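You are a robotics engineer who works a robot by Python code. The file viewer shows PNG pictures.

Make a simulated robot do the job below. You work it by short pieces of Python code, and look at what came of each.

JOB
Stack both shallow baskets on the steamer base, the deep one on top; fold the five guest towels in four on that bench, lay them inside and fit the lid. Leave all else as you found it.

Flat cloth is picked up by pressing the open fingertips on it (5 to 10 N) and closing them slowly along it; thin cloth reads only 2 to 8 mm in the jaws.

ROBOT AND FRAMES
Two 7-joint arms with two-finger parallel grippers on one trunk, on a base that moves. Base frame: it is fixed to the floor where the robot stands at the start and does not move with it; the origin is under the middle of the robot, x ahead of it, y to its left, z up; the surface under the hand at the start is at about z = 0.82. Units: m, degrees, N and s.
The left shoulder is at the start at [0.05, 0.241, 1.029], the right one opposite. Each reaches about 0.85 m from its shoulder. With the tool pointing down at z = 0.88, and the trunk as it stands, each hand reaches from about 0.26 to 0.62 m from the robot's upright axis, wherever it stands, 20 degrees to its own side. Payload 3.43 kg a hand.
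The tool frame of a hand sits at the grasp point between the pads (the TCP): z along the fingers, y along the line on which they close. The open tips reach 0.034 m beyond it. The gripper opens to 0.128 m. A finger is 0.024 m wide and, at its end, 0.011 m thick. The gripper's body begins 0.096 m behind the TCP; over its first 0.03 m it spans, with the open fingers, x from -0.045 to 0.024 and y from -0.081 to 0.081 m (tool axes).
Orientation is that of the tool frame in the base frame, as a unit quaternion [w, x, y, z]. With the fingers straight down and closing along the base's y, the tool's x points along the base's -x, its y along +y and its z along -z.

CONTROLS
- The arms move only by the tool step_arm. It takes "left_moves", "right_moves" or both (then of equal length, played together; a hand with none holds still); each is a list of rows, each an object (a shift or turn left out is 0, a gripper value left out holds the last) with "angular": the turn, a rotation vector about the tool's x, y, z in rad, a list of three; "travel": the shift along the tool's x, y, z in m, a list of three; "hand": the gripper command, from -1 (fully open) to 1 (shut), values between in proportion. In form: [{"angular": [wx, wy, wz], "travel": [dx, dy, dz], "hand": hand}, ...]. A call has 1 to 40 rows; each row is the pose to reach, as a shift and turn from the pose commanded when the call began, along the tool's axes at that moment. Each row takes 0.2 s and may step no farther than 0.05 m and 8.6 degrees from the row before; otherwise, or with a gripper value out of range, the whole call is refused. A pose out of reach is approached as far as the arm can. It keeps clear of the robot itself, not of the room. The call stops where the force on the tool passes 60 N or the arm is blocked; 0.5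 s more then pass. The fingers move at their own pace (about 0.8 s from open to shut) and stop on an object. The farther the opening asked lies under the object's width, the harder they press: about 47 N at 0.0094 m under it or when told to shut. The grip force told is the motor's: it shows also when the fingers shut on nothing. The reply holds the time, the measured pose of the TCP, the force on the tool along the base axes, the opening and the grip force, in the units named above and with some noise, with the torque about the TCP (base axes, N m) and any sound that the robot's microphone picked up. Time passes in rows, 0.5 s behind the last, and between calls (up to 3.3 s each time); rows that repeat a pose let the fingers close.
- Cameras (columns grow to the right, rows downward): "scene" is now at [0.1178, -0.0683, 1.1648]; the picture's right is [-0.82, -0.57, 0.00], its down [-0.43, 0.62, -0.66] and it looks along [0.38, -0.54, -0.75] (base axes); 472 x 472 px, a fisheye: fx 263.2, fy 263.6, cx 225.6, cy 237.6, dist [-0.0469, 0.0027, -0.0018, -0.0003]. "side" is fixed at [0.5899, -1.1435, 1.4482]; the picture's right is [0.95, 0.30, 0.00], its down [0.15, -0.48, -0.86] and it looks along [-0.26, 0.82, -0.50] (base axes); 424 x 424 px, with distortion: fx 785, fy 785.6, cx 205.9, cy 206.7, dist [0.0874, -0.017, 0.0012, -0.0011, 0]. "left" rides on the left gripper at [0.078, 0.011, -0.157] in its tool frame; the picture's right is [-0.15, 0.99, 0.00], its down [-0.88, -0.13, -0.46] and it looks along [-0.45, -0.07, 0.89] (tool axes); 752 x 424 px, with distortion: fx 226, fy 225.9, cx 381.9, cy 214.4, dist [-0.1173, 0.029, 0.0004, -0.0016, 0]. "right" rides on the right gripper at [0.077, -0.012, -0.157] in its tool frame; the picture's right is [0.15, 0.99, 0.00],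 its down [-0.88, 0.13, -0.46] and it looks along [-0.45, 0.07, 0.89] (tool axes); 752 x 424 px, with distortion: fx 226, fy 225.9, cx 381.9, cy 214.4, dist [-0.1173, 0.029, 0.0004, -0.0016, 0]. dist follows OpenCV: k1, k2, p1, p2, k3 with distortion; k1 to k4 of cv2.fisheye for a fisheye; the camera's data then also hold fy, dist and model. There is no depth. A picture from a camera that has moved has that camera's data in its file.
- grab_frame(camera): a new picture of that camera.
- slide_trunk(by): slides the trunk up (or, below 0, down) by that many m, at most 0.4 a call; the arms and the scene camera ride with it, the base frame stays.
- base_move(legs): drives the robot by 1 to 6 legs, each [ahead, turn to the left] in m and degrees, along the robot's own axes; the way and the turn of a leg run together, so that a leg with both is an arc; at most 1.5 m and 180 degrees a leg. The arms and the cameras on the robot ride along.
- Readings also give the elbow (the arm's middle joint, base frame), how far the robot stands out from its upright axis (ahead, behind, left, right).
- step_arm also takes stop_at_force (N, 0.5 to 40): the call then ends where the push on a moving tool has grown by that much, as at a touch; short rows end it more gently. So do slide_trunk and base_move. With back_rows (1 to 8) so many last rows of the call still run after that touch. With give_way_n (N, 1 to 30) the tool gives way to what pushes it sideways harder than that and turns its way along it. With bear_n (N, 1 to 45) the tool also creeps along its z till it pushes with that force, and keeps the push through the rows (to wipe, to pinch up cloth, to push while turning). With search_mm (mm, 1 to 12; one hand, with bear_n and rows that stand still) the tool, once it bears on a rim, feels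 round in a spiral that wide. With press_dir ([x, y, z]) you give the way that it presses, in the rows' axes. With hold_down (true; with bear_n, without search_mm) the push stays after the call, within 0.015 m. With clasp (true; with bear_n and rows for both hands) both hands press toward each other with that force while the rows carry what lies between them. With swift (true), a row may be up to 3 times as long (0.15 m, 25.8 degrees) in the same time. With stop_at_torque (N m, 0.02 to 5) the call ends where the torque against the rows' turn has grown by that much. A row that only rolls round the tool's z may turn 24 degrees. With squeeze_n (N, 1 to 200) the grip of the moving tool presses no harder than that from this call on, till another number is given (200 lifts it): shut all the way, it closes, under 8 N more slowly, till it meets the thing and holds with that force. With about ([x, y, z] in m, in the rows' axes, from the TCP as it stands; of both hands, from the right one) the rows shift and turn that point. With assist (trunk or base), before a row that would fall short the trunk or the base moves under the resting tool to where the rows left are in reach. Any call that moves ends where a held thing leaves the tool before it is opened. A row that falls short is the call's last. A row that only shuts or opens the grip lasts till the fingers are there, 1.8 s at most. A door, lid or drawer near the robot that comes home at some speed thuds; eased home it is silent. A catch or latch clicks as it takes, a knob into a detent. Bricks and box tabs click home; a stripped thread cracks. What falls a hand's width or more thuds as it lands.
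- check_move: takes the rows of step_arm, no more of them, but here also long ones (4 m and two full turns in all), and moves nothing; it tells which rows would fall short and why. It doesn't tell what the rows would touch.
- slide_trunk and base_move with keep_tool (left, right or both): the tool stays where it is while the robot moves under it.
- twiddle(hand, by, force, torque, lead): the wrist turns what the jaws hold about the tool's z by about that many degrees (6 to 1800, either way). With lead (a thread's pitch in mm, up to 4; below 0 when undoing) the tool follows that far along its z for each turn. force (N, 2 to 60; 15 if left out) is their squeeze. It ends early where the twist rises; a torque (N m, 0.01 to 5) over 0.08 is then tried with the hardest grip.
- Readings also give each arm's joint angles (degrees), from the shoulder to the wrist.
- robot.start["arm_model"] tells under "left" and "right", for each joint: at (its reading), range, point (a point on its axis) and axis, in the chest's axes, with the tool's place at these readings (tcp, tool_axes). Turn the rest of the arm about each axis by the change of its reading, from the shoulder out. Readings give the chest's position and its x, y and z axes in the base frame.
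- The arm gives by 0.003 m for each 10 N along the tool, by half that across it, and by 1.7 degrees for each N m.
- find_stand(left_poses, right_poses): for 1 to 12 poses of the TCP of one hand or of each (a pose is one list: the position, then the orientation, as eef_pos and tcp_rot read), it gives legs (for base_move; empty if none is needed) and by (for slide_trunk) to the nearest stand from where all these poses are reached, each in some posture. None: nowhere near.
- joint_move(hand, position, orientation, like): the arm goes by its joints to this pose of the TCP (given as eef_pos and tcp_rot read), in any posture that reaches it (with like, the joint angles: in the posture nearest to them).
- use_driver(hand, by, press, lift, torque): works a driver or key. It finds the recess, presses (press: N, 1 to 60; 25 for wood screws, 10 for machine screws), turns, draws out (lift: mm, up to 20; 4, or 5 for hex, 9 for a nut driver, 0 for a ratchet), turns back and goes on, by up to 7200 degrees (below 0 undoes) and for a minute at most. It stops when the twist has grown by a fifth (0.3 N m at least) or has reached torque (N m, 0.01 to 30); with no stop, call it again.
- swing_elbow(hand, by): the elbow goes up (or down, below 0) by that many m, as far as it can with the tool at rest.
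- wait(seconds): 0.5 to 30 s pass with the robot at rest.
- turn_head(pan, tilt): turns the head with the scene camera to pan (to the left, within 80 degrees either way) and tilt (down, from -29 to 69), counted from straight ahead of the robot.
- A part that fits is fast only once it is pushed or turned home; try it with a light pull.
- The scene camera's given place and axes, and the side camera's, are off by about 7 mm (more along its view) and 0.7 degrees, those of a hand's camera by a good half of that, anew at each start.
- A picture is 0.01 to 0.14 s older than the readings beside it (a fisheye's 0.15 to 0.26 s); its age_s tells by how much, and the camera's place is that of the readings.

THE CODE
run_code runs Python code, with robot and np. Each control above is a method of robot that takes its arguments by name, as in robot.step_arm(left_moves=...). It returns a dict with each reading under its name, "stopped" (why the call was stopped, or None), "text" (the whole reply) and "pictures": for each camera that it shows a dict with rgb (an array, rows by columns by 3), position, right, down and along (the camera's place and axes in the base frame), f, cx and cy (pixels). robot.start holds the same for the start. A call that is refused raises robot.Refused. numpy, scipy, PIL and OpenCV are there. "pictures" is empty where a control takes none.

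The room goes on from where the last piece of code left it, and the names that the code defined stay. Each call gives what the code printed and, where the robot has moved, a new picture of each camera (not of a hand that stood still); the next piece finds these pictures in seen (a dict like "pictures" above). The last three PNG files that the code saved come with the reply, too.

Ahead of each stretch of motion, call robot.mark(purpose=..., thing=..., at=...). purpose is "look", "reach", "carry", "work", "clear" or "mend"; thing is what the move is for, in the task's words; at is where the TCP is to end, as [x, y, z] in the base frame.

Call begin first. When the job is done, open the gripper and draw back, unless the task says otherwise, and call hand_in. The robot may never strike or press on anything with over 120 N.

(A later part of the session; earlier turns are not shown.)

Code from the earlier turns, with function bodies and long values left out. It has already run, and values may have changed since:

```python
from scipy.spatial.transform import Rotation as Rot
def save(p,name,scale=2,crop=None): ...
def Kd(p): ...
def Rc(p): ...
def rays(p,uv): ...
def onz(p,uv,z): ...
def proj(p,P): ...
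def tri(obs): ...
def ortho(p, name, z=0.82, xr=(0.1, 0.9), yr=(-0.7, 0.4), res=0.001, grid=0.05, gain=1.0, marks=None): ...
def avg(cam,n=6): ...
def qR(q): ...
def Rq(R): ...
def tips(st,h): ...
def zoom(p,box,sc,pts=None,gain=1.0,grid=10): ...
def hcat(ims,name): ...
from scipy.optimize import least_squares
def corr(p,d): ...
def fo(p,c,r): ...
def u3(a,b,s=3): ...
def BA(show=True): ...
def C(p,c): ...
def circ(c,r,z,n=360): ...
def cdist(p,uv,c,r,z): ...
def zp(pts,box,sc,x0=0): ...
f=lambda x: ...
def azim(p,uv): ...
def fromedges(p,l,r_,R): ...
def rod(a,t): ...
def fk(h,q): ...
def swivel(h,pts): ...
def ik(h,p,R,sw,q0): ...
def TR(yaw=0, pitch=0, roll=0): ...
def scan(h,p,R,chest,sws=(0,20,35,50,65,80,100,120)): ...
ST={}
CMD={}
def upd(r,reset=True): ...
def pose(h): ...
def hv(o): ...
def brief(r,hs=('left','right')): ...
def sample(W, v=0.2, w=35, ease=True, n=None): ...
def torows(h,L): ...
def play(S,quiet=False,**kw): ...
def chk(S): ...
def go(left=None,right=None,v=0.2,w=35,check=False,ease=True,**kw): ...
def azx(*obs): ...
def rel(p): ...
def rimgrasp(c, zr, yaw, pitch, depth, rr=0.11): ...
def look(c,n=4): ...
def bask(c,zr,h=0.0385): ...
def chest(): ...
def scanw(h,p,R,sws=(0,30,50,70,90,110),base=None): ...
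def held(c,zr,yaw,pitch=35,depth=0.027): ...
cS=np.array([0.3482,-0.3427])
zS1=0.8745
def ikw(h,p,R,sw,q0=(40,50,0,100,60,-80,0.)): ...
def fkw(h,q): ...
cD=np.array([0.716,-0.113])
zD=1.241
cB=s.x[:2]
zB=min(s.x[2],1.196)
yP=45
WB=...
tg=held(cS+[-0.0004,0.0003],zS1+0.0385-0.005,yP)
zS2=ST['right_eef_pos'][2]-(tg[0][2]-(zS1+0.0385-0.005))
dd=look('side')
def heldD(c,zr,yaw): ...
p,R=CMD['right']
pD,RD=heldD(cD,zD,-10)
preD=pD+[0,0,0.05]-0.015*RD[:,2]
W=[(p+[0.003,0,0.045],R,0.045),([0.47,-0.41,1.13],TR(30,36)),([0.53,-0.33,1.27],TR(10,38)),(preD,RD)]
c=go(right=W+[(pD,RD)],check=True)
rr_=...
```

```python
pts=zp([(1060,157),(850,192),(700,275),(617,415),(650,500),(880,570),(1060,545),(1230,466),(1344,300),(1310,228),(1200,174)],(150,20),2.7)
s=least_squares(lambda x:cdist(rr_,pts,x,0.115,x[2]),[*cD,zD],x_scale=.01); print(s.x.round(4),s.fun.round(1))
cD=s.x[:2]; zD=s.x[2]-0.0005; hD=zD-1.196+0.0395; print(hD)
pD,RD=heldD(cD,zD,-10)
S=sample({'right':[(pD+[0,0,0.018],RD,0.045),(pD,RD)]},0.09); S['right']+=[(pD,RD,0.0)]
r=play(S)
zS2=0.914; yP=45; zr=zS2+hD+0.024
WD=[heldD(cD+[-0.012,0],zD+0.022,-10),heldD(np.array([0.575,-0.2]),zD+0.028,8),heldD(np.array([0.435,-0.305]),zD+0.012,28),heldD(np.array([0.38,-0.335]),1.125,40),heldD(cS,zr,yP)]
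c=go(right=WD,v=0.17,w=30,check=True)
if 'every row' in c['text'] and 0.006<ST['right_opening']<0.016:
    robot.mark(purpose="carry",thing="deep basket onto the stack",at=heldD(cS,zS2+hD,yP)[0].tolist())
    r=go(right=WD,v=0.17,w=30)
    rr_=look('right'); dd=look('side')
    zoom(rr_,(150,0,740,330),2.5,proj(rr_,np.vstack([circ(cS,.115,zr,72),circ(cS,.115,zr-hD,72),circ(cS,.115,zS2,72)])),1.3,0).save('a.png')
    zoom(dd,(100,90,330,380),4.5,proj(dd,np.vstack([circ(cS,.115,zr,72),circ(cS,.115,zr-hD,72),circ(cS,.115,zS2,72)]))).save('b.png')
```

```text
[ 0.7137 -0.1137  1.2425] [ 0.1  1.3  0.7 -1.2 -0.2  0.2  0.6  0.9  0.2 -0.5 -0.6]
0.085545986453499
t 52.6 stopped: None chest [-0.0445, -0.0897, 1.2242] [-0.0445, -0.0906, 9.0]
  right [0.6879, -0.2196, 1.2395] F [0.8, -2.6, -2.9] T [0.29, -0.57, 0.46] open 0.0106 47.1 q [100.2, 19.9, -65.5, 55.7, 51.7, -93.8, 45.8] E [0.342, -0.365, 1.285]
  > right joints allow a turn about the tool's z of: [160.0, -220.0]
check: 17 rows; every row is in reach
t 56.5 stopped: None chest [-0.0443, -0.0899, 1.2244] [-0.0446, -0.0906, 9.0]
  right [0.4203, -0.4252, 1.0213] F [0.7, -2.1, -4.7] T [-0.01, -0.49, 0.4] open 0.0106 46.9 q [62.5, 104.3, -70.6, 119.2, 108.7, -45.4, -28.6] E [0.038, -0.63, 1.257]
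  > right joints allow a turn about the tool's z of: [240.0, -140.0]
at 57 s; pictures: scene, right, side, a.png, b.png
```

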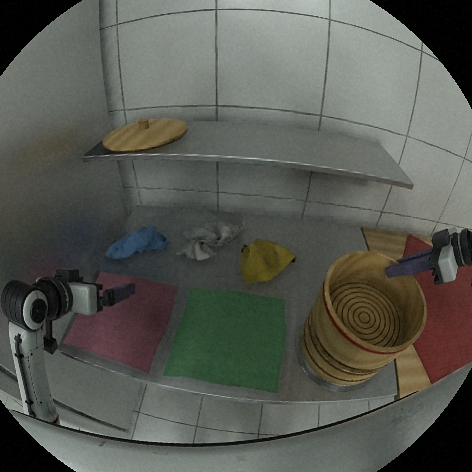

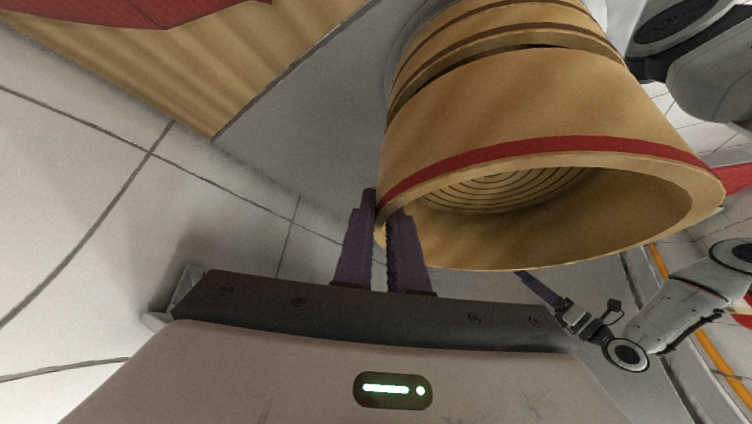

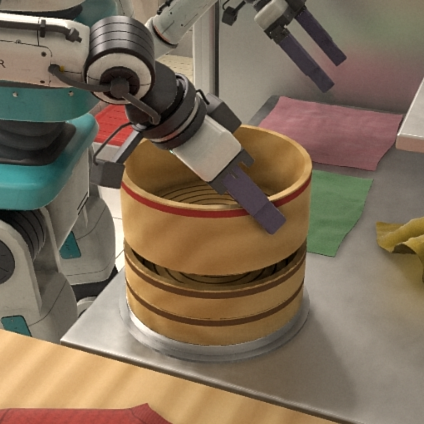

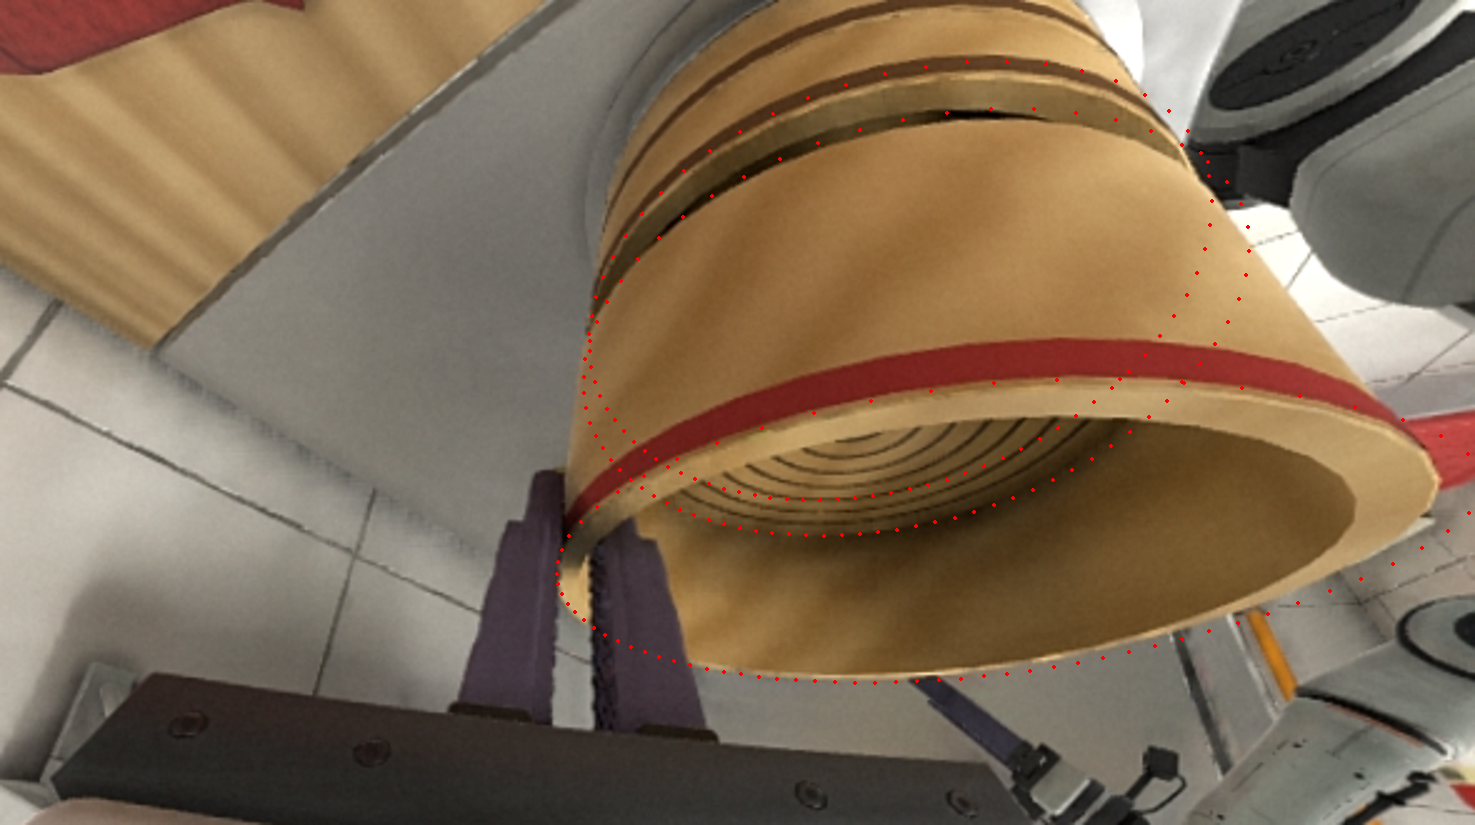

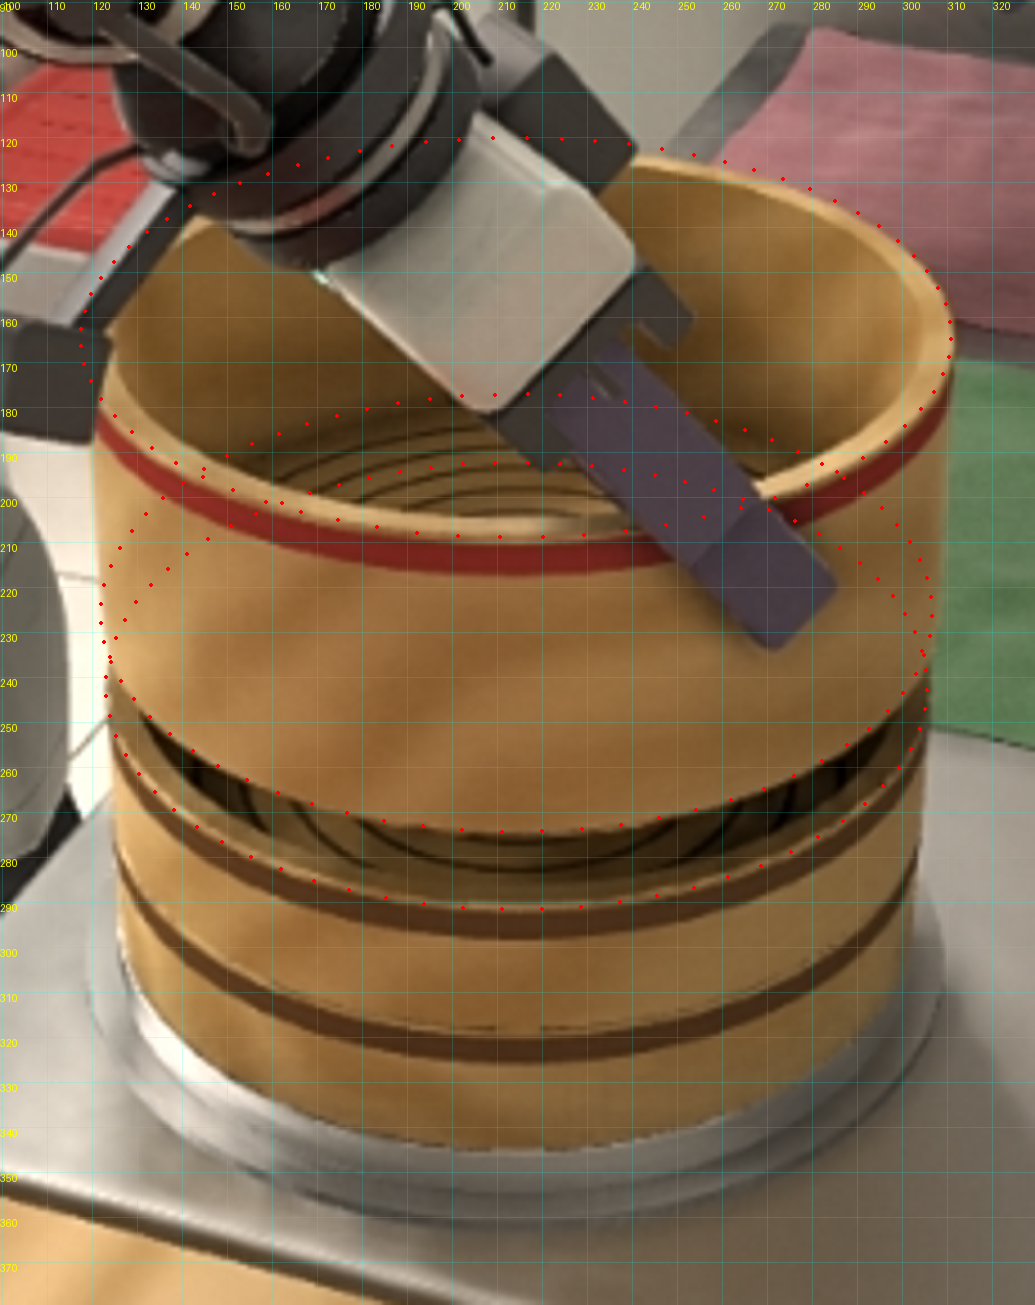

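```python
p,R=heldD(cS,zS2+hD-0.005,yP); R=rod([np.cos(np.radians(yP)),np.sin(np.radians(yP)),0],np.radians(0.7))@R
r=go(right=[(p,R)],v=0.025,ease=False,stop_at_force=7)
zS3=ST['right_eef_pos'][2]-(p[2]-(zS2+hD-0.005)); print('rim z',zS3)
dd=look('side'); zoom(dd,(100,110,330,380),4.5).save('b.png')
```

```text
t 58.4 stopped: stopped in row 6 (right hand): the force on the tool changed by as much as was asked; the commanded pose now lies on the row's line, as far along as the tool got chest [-0.0443, -0.0899, 1.2244] [-0.0446, -0.0906, 9.0]
  right [0.4212, -0.426, 0.9986] F [0.4, -2.9, -3.1] T [0.02, -0.38, 0.33] open 0.0106 46.9 q [60.9, 103.0, -73.3, 117.6, 109.5, -42.5, -31.0] E [0.045, -0.63, 1.254]
  > right joints allow a turn about the tool's z of: [240.0, -140.0]
  > stopped in row 6 (right hand): the force on the tool changed by as much as was asked; the commanded pose now lies on the row's line, as far along as the tool got
rim z 1.0004196966734638
at 58 s; pictures: scene, right, side, b.png
```

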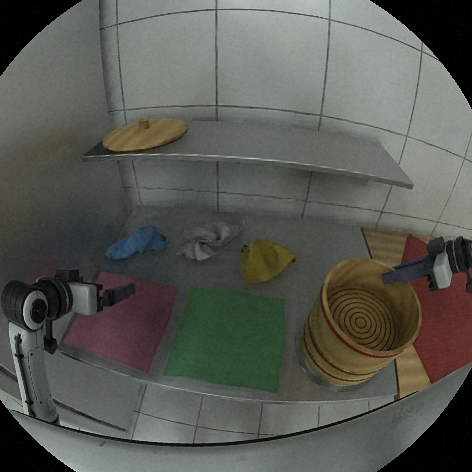

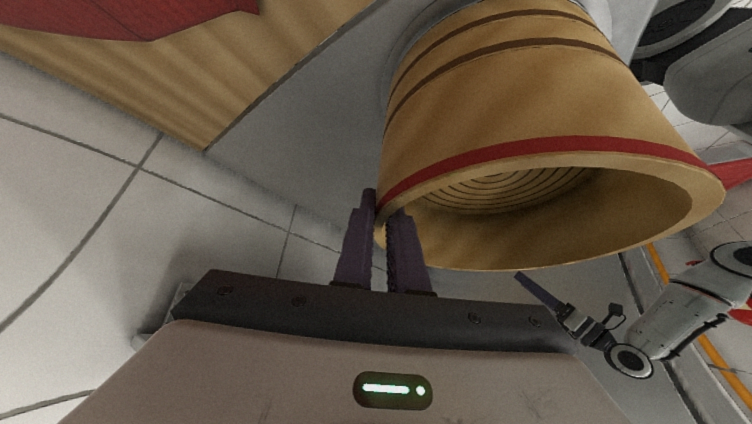

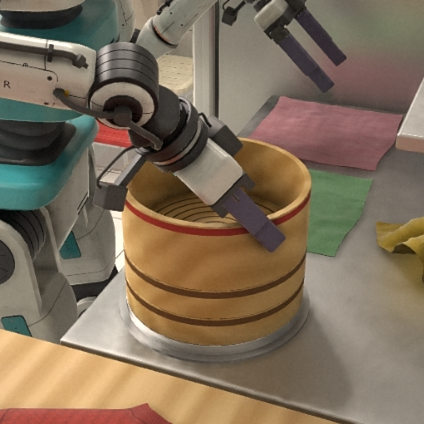

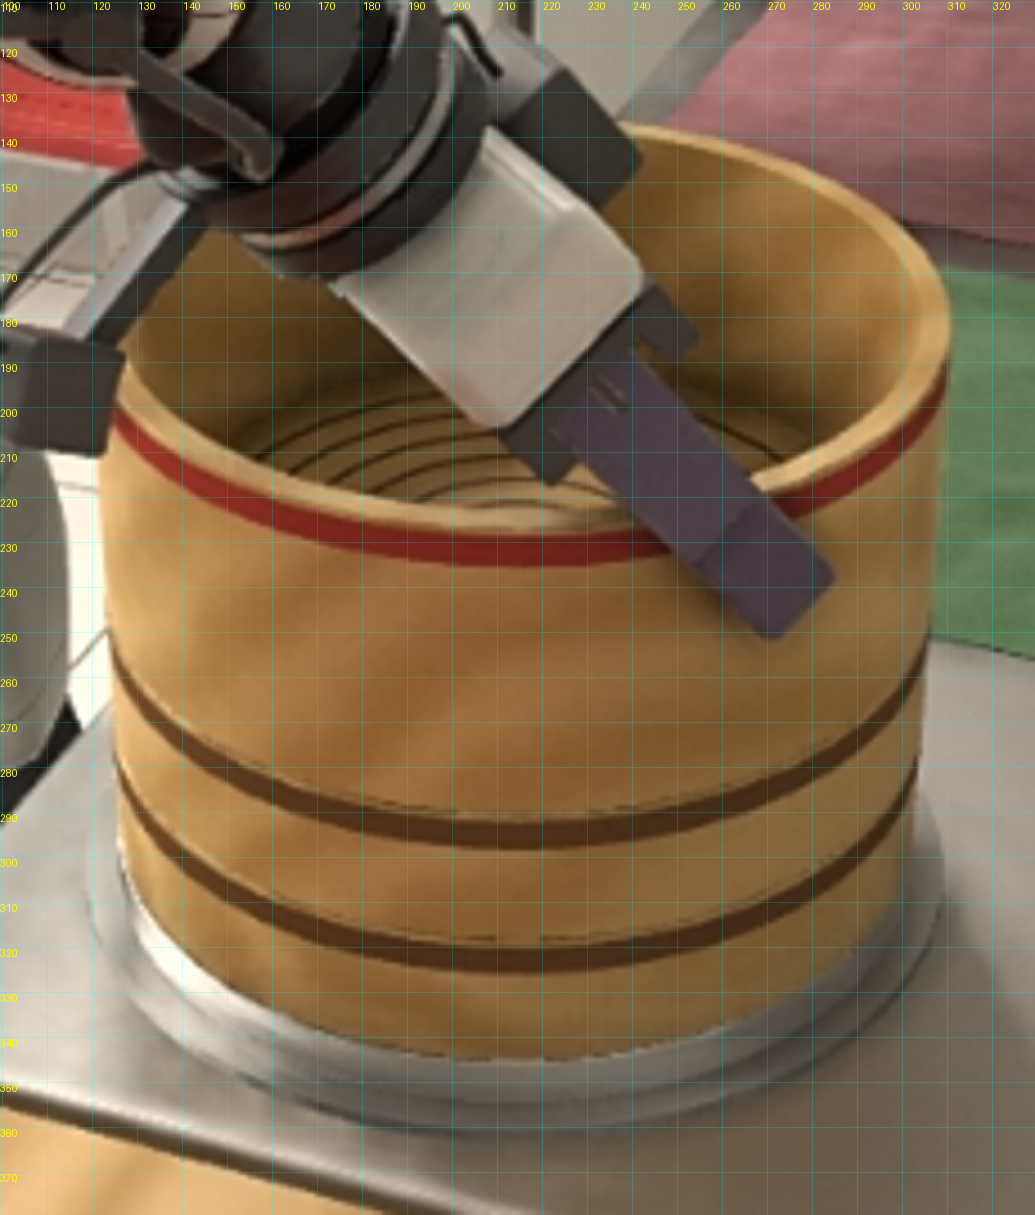

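```python
ZT=0.8177
def hull(h,o=0.04):
    P=[]
    for s in(-1,1):
        for z in np.linspace(0.034,-0.096,8):
            t=0.011 if z>0 else 0.018
            for x in(-0.012,0.012):
                for y in(o/2,o/2+t): P.append([x,s*y,z])
    nf=len(P)
    for z in(-0.096,-0.125,-0.15):
        for y in np.linspace(-0.082,0.082,7):
            for x in(-0.028,0.026): P.append([x,y,z])
        for y in(-0.035,0,0.035): P.append([-0.048,y,z])
    for z in np.linspace(-0.15,-0.275,6):
        for a in np.linspace(0,6.283,12,endpoint=False): P.append([0.046*np.cos(a),0.046*np.sin(a),z])
    cy=0.011 if h=='left' else -0.011
    for a in(-1,1):
        for b in(-1,1):
            for c in(-1,1): P.append([0.085+0.02*a,cy+0.02*b,-0.168+0.02*c])
    return np.array(P),nf
def fridge_y(x): return 0.426-0.09*(x-0.12)
def shelf_x(y): return 0.5616+0.0934*(y+0.4812)
def clear(S,o=0.04,show=True,inside=False):
    res={}; pts={}
    for h in('left','right'):
        L=S.get(h) or [(*CMD[h],None)]*len(next(iter(S.values()))); pts[h]=[]
        for i,(p,R,oo) in enumerate(L):
            H,nf=hull(h,o if oo is None else oo); P=p+H@R.T; pts[h].append(P)
            if h not in S: continue
            rr=np.hypot(P[:,0]-cS[0],P[:,1]-cS[1]); dz=P[:,2]-1.0
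            dr=np.abs(rr-0.11)-0.005 if inside else rr-0.115
            d={'stack':np.hypot(np.maximum(dr,0),np.maximum(dz,0)).min(),
               'shelf':np.hypot(np.maximum(shelf_x(P[:,1])-P[:,0],0),np.maximum(np.abs(P[:,2]-1.138)-0.009,0)).min(),
               'fridge':(fridge_y(P[:,0])-P[:,1]).min(),'bench':P[nf:,2].min()-ZT,'tips':P[:nf,2].min()-ZT}
            if h=='left':
                c,A=chest(); Sh=c+A@[0.05,0.241,0]; Wr=p-0.236*R[:,2]; n=Wr-Sh; D=np.linalg.norm(n); n/=D
                rad=np.sqrt(max(0.30**2-(D/2)**2,0)); m=np.array([0.09,1,0])/1.004; e=m-n*(n@m); E=(Sh+Wr)/2+rad*e/np.linalg.norm(e)
                d['elbowworst']=fridge_y(E[0])-E[1]-0.065
            for k,v in d.items():
                if v<res.get((h,k),(9,))[0]: res[(h,k)]=(v,i+1)
    from scipy.spatial.distance import cdist as cd
    hh=[cd(a,b).min() for a,b in zip(pts['left'],pts['right'])]
    if show: print('clear:',{f'{h[0]}.{k}':f'{v:.3f}@{i}' for (h,k),(v,i) in res.items() if v<0.06},'hands %.3f@%d'%(min(hh),int(np.argmin(hh))+1))
    return res
def plan(left=None,right=None,v=0.2,w=35,ease=True,o=0.04,inside=False):
    S=sample({h:L for h,L in(('left',left),('right',right)) if L},v,w,ease); clear(S,o,inside=inside); c=chk(S); S_ok[0]='every row' in c['text'] and 'fall short' not in c['text']; return S
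S_ok=[False]
def at(x,y,zt,R): return np.array([x,y,zt])-0.034*R[:,2],R   # pose with the fingertips' middle at (x,y,zt)
gBL=np.array([0.2578,0.0716]); gBR=np.array([0.2327,-0.1763]); gTL=np.array([0.5085,0.0449]); gTR=np.array([0.4838,-0.2039])
u=(gTL+gTR-gBL-gBR); u/=np.linalg.norm(u); n_=np.array([-u[1],u[0]]); ya=np.degrees(np.arctan2(u[1],u[0]))-90; print(u,ya)
RG=TR(ya,0); qL=gBL+0.026*u-0.024*n_; qR_=gBR+0.026*u+0.024*n_; print(qL,qR_)
scanw('left',*at(*qL,ZT,RG),(30,50,70,90)); scanw('right',*at(*qR_,ZT,RG),(30,50,70,90))
p,R=CMD['right']; pl,Rl=CMD['left']
WR=[(p+[0.003,0,0.06],R,0.045),(*at(0.40,-0.30,1.045,TR(0,20)),0.034),at(0.33,-0.155,1.02,TR(-60,5)),at(*qR_,0.92,RG),at(*qR_,ZT+0.025,RG)]
WL=[(pl,Rl),(*at(0.40,0.15,0.93,TR(-20,32)),0.034),at(0.35,0.085,0.92,TR(-60,14)),at(*qL,0.89,RG),at(*qL,ZT+0.025,RG)]
S=plan(WL,WR,w=38)
```

```text
[ 0.99419617 -0.10758241] -96.17597061993423
[0.28106712 0.04494215] [ 0.26113108 -0.15523643]
left [0.281 0.045 0.852]
   30:m-4 q[25, 15, -46, 116, 32, -120, -47] E(0.10,0.24,0.95)
   50:m6 q[39, 25, -62, 116, 48, -108, -33] E(0.14,0.30,1.01)
   70:m20 q[57, 30, -81, 116, 61, -94, -22] E(0.18,0.33,1.07)
   90:m28 q[76, 30, -102, 116, 70, -79, -15] E(0.22,0.33,1.15)
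right [ 0.261 -0.155  0.852]
   30:m-6 q[18, 20, -46, 127, -148, 121, -15] E(0.16,-0.40,0.95)
   50:m5 q[33, 31, -62, 127, -133, 110, 1] E(0.22,-0.44,1.00)
   70:m16 q[53, 36, -83, 127, -122, 95, 12] E(0.28,-0.46,1.07)
   90:m16 q[75, 35, -105, 127, -114, 79, 21] E(0.32,-0.44,1.15)
clear: {'l.tips': '0.025@24', 'l.elbowworst': '-0.078@3', 'r.stack': '0.000@1', 'r.tips': '0.025@24'} hands 0.049@24
check: 24 rows; right hand would fall short: row 21, 22, 23, 24 (row 21: joint 3, 7 at its end (1 is at the shoulder); short by 0.006 m and 2.0 degrees; another posture of the arm reaches the last pose; with assist the robot looks for a place from which the rows are in reach)
at 58 s; pictures: scene, side
```

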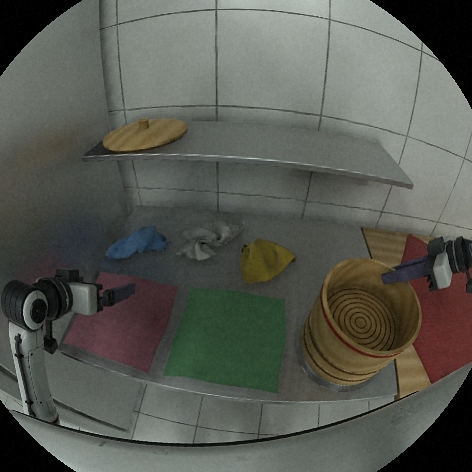

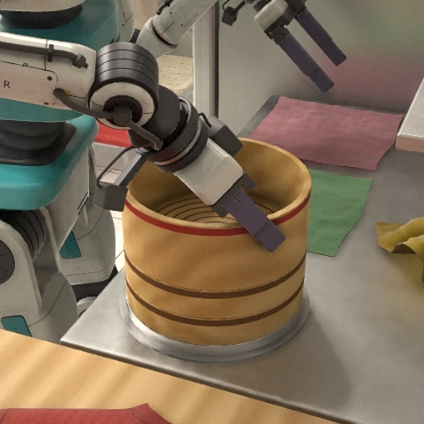

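```python
def TT(yaw,tx=0,ty=0):
    # yaw about the vertical, then lean so that the tips point toward (tx,ty) degrees
    return Rot.from_rotvec(np.radians([ty,-tx,0])).as_matrix()@TR(yaw,0)
print(TT(0,30)[:,2],TT(0,0,30)[:,2])
H,nf=hull('right',0.0106); p,R=pose('right')
zoom(dd,(60,40,320,270),5,proj(dd,p+H@R.T),1.2,0).save('a.png')
qL=gBL+0.026*u-0.026*n_; qR_=gBR+0.026*u+0.030*n_
RGL=TT(-96); RGR=TT(80,0,-4)
p,R=CMD['right']; pl,Rl=CMD['left']
WR=[(p+[0.003,0,0.06],R,0.045),(*at(0.40,-0.29,1.04,TT(58,12,12)),0.034),at(0.32,-0.15,1.015,TT(72,3,0)),at(*qR_,0.92,RGR),at(*qR_,ZT+0.025,RGR)]
WL=[(pl+[0.01,-0.05,0],Rl),(*at(0.42,0.07,0.925,TT(-20,38)),0.034),at(0.35,0.048,0.91,TT(-60,18)),at(*qL,0.885,RGL),at(*qL,ZT+0.025,RGL)]
S=plan(WL,WR,w=38); clear({h:L[4:] for h,L in S.items()})
```

```text
[ 0.5        0.        -0.8660254] [ 0.         0.5       -0.8660254]
clear: {'l.tips': '0.025@20', 'l.elbowworst': '-0.074@1', 'r.stack': '0.000@1', 'r.tips': '0.024@20'} hands 0.080@20
check: 20 rows; every row is in reach
clear: {'l.tips': '0.025@16', 'l.elbowworst': '-0.010@1', 'r.stack': '0.033@4', 'r.tips': '0.024@16'} hands 0.080@16
at 58 s; pictures: scene, side, a.png
```

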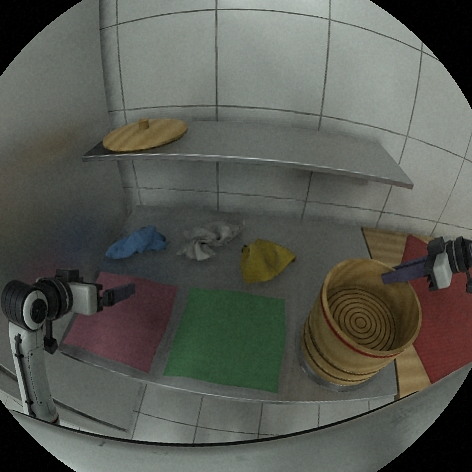

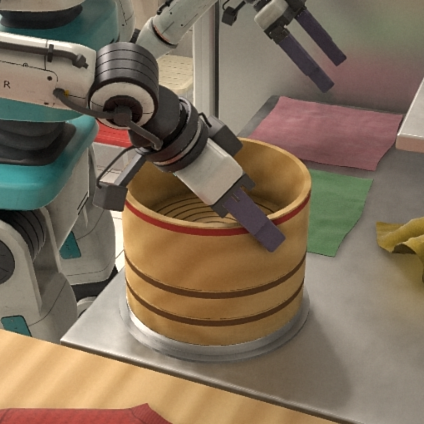

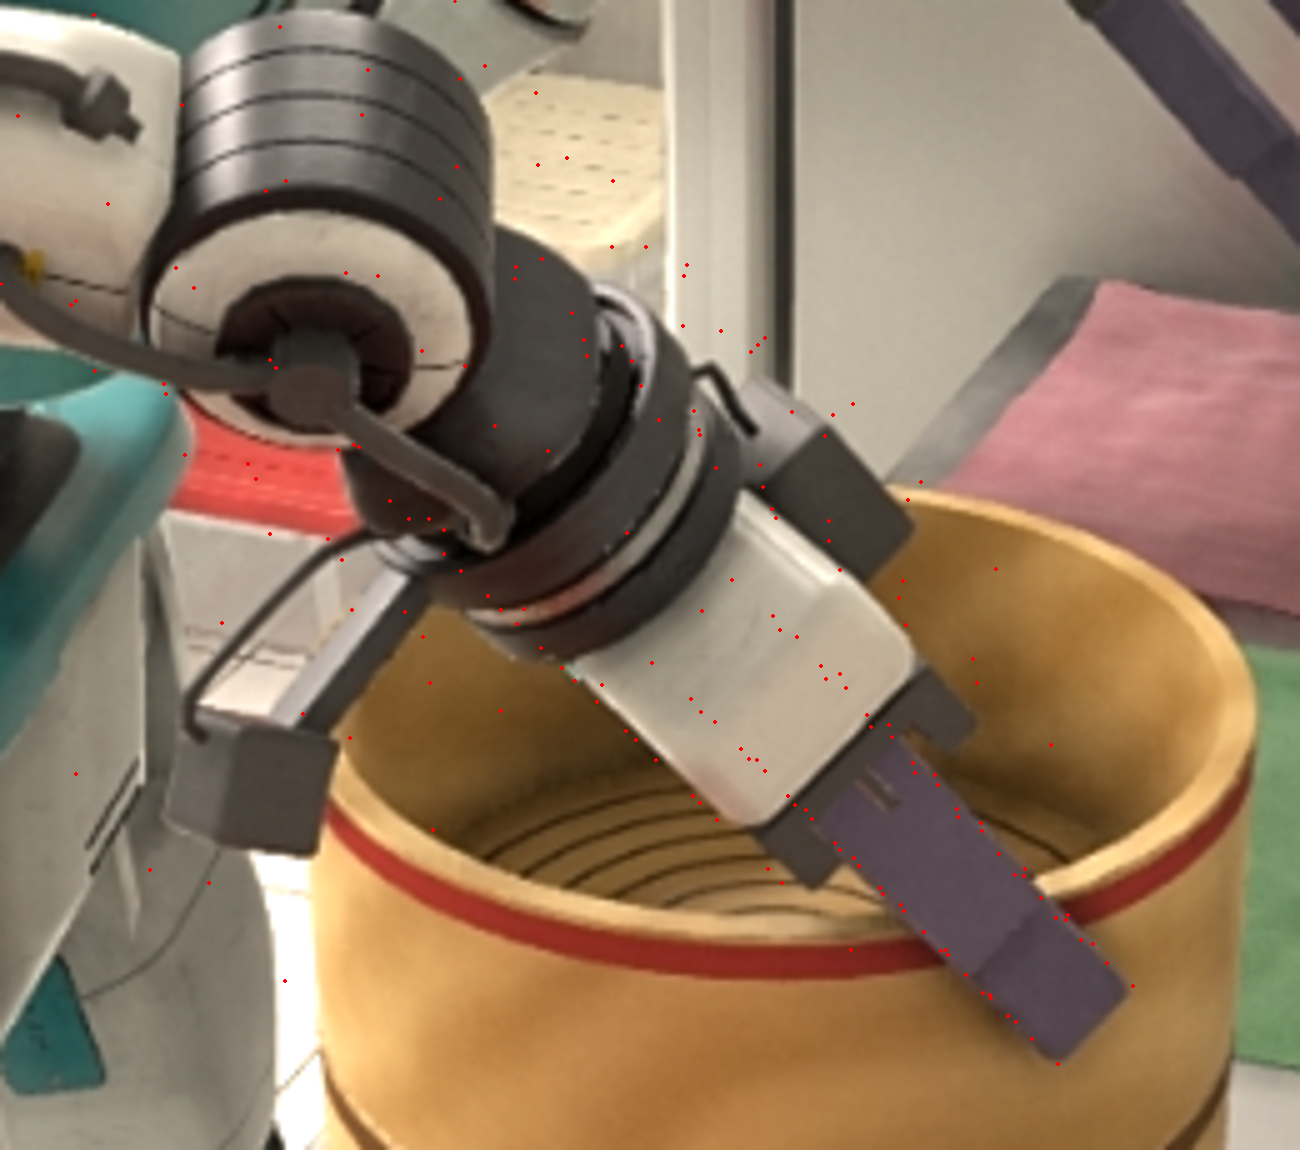

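```python
robot.mark(purpose="clear",thing="deep basket",at=(p+[0,0,0.06]).tolist())
r=play({'right':[(*CMD['right'],0.045)]},quiet=True)
robot.mark(purpose="reach",thing="green guest towel, near corners",at=[*qR_.tolist(),ZT+0.036])
r=play(S)
print(swivel('left',fk('left',ST['left_joint angles'])[2]))
ll=look('left'); rr_=look('right')
mk=np.array([[*g,ZT+0.002] for g in(gBL,gBR,gTL,gTR)])
zoom(ll,(130,30,630,330),3,proj(ll,mk),1.2,0).save('a.png'); zoom(rr_,(130,30,630,330),3,proj(rr_,mk),1.2,0).save('b.png')
```

```text
t 63.6 stopped: None chest [-0.0446, -0.0897, 1.2249] [-0.0446, -0.0906, 9.0]
  left [0.2812, 0.0432, 0.877] F [-1.4, 0.9, 2.5] T [-0.14, -0.21, -0.02] open 0.0345 0.1 q [57.8, 29.6, -78.0, 117.5, 63.2, -98.1, -21.3] E [0.184, 0.326, 1.079]
  right [0.2612, -0.1458, 0.8767] F [-0.4, -0.4, -1.3] T [0.14, -0.41, 0.23] open 0.0336 0.0 q [72.3, 31.1, -96.8, 126.0, 69.4, -90.1, 25.0] E [0.321, -0.423, 1.139]
  > left joints allow a turn about the tool's z of: [160.0, -200.0]
  > right joints allow a turn about the tool's z of: [160.0, -200.0]
68.58143399128637
at 64 s; pictures: scene, right, left, side, a.png, b.png
```

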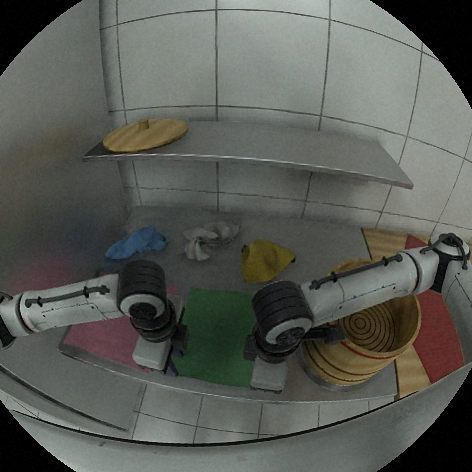

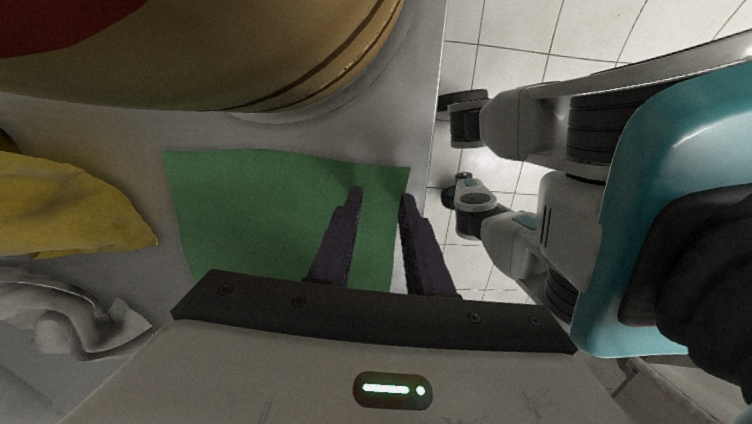

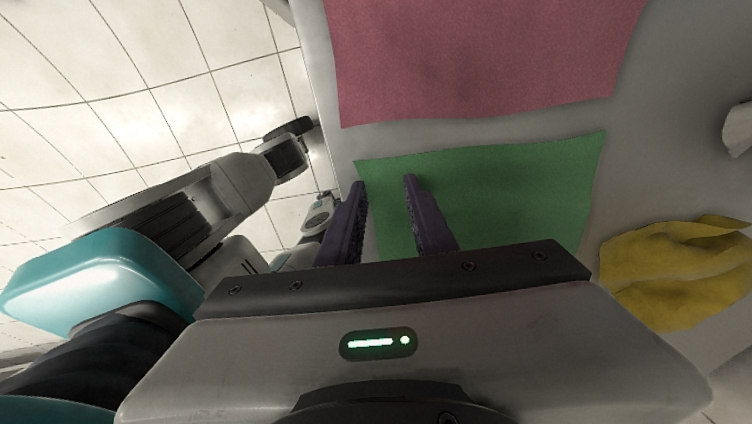

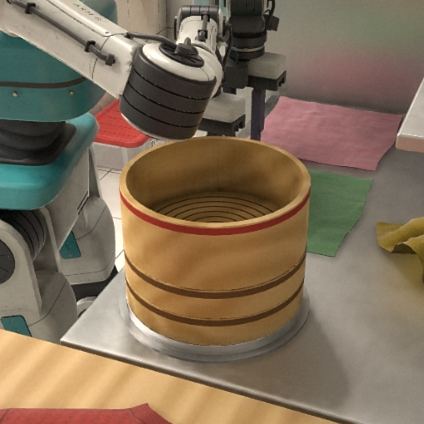

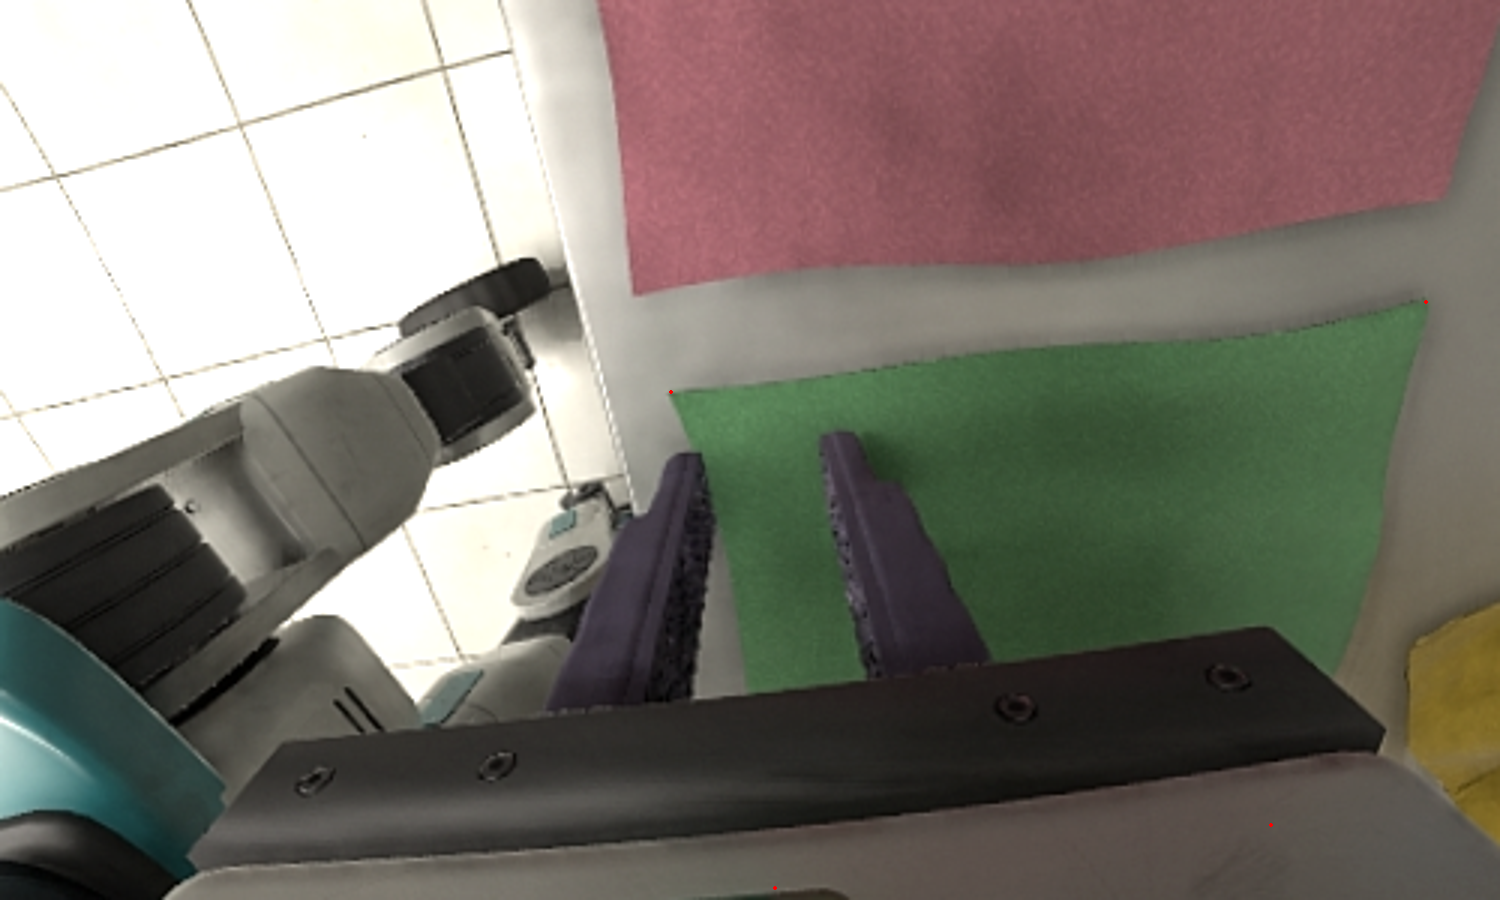

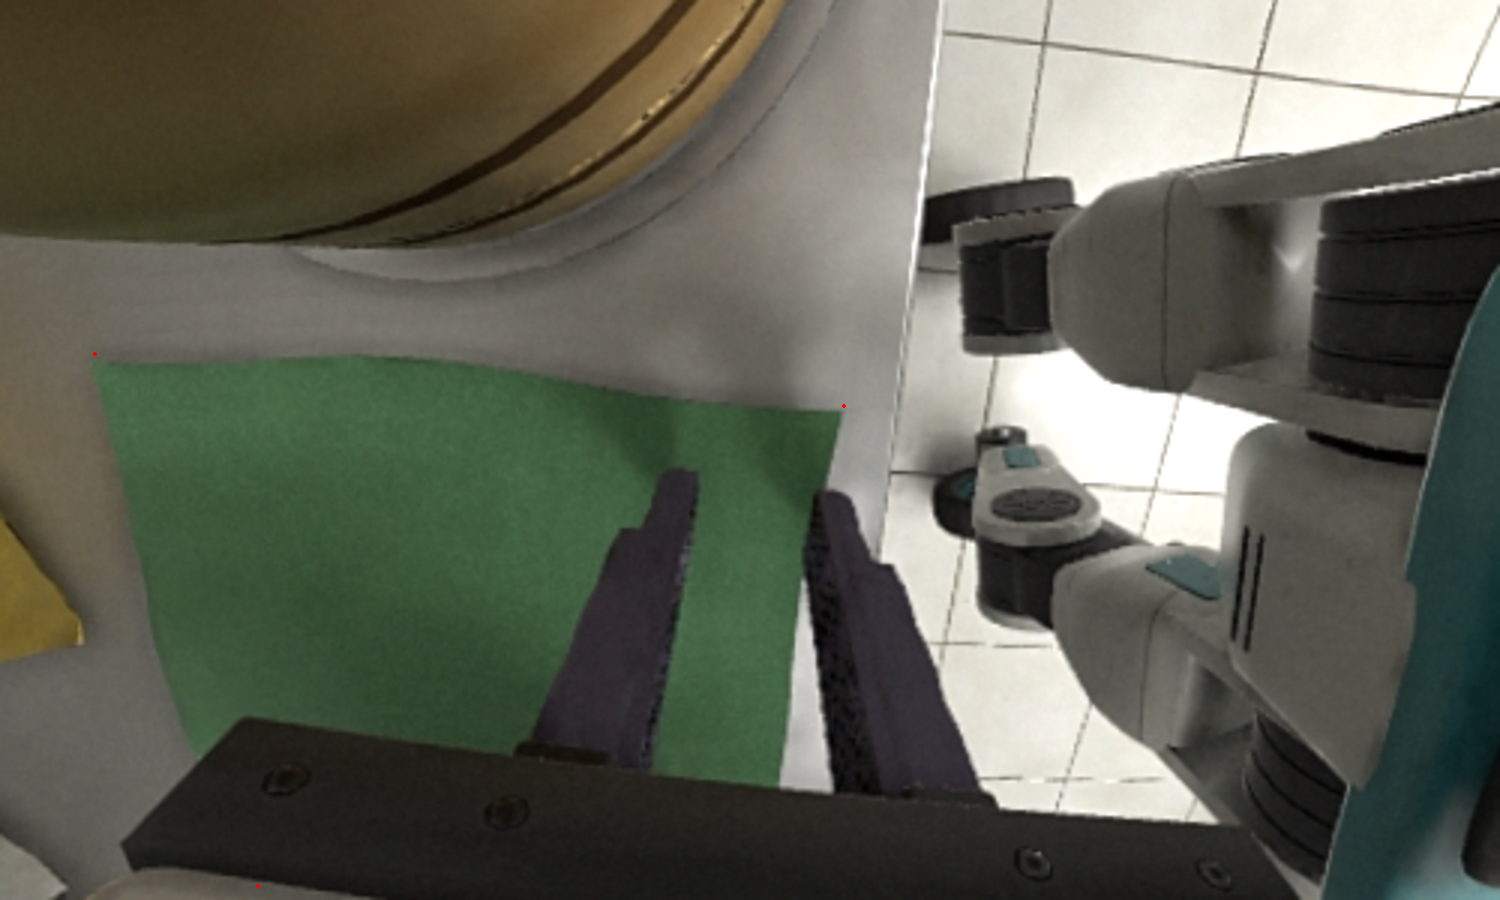

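```python
qL=qL+0.003*u; qR_=qR_+0.002*u
robot.mark(purpose="reach",thing="green guest towel, pinch the near corners",at=[*qR_.tolist(),ZT+0.036])
r=go([at(*qL,ZT+0.005,RGL)],[at(*qR_,ZT+0.006,RGR)],v=0.06,quiet=True)
def pinch(hands,o0,F=7,settle=4,step=0.007,shift=None):
    os_=[o0]*settle; o=o0
    while o-step>0.0115: o-=step; os_.append(o)
    os_+=[0.0,0.0]
    S={}
    for h in hands:
        p,R=CMD[h]; S[h]=[]
        for o in os_:
            d=np.zeros(3) if not shift or h not in shift else np.array(shift[h])*(o0-o)/o0
            S[h].append((p+d,R,o))
    return play(S,bear_n=F)
r=pinch(('left','right'),0.034)
ll=look('left'); rr_=look('right')
hcat([zoom(ll,(290,110,480,280),4,None,1.5,0),zoom(rr_,(290,110,480,280),4,None,1.5,0)],'a.png')
```

```text
t 68.5 stopped: None chest [-0.0453, -0.0898, 1.2249] [-0.0446, -0.0906, 9.0]
  left [0.2837, 0.0421, 0.8557] F [-1.7, -0.4, 7.0] T [0.17, -0.16, -0.04] open 0.0076 25.8 q [56.0, 29.3, -79.7, 115.3, 60.2, -95.6, -22.6] E [0.18, 0.324, 1.071]
  right [0.2626, -0.1455, 0.856] F [-0.6, 2.4, 6.8] T [-0.05, -0.33, 0.13] open 0.0 36.4 q [70.0, 31.0, -98.4, 124.0, 66.1, -88.2, 23.9] E [0.317, -0.424, 1.128]
  > left_mean force: [-1.18, 0.33, 6.35]
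  > right_mean force: [-0.27, 0.93, 6.61]
  > left joints allow a turn about the tool's z of: [160.0, -210.0]
  > right joints allow a turn about the tool's z of: [160.0, -200.0]
at 69 s; pictures: scene, right, left, side, a.png
```

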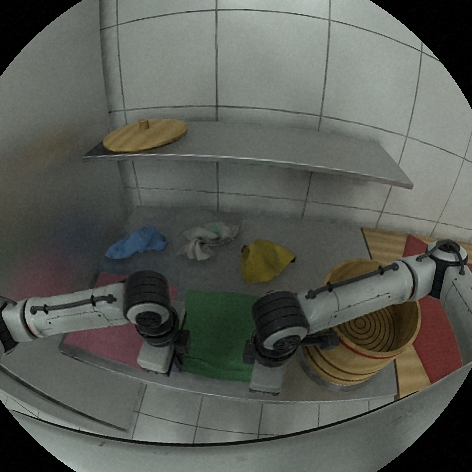

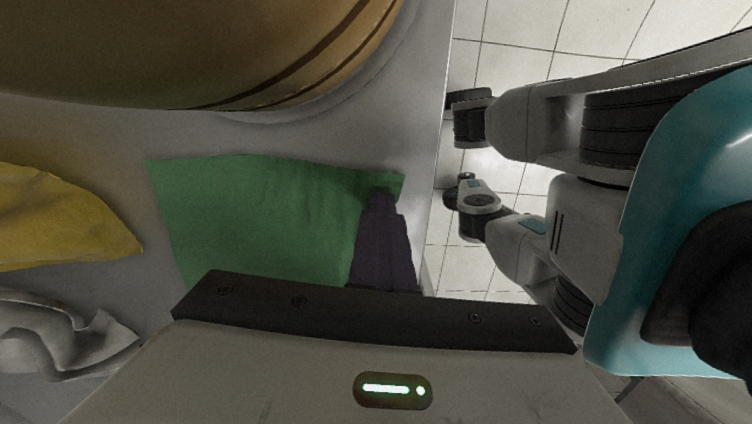

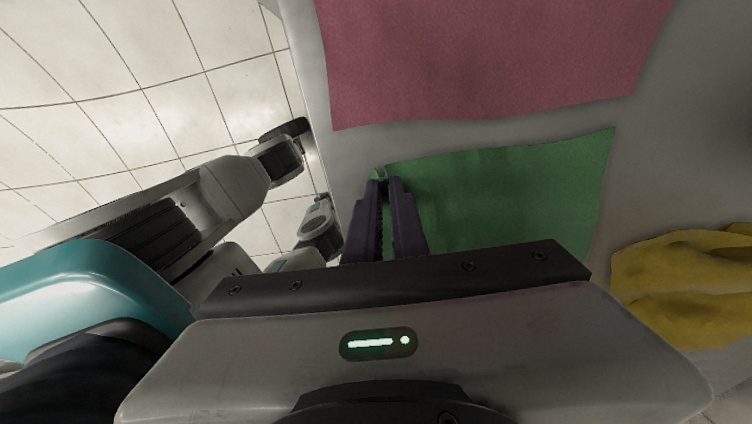

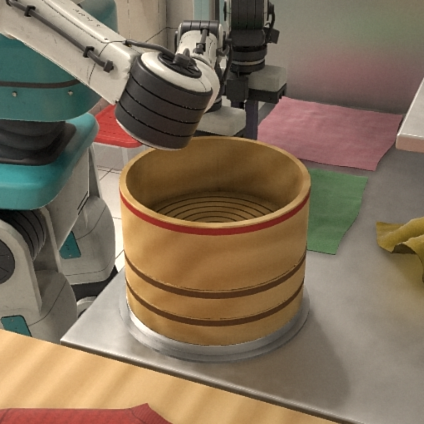

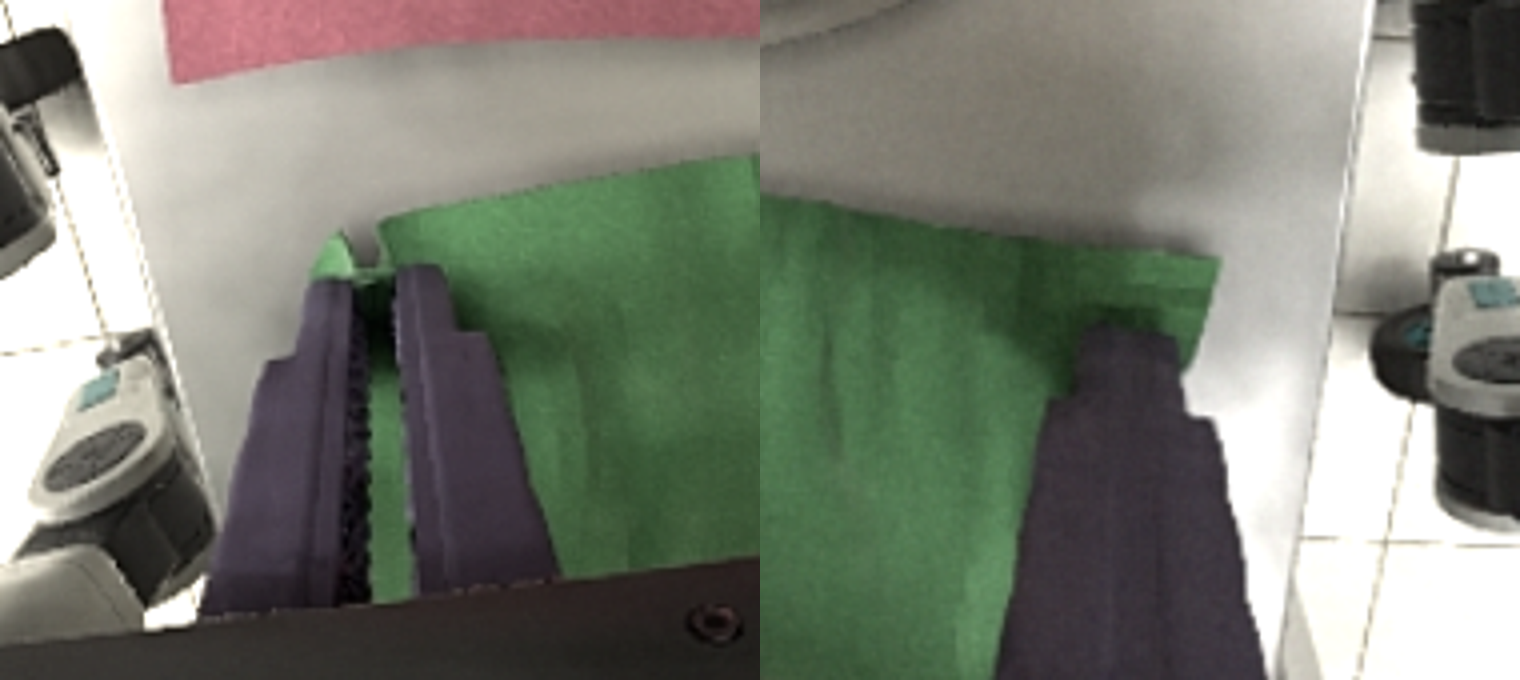

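```python
ZC=0.8205
print('right corner',onz(rr_,[(403.7,174),(398,201),(146,160)],ZC).round(4)); print('left far',onz(ll,[(615,127)],ZC).round(4))
for h in('left','right'): print(h,pose(h)[1].round(3).tolist(), tips(ST,h)[:,2].round(4))
ortho(rr_,'a.png',z=ZC,xr=(0.2,0.52),yr=(-0.24,-0.05),res=0.0003,grid=0.02,gain=1.6)
ortho(ll,'b.png',z=ZC,xr=(0.2,0.52),yr=(-0.08,0.11),res=0.0003,grid=0.02,gain=1.6)
```

```text
right corner [[ 0.2431 -0.172   0.8205]
 [ 0.248  -0.147   0.8205]
 [ 0.4832 -0.1945  0.8205]]
left far [[0.5    0.0515 0.8205]]
left [[0.102, 0.995, 0.003], [0.995, -0.102, -0.0], [0.0, 0.003, -1.0]] [0.8217 0.8217 0.8217 0.8217 0.8217 0.8217 0.8217 0.8217]
right [[-0.173, -0.985, 0.002], [-0.983, 0.173, -0.064], [0.063, -0.013, -0.998]] [0.8213 0.8228 0.8215 0.823  0.8213 0.8228 0.8212 0.8227]
at 69 s; pictures: a.png, b.png
```

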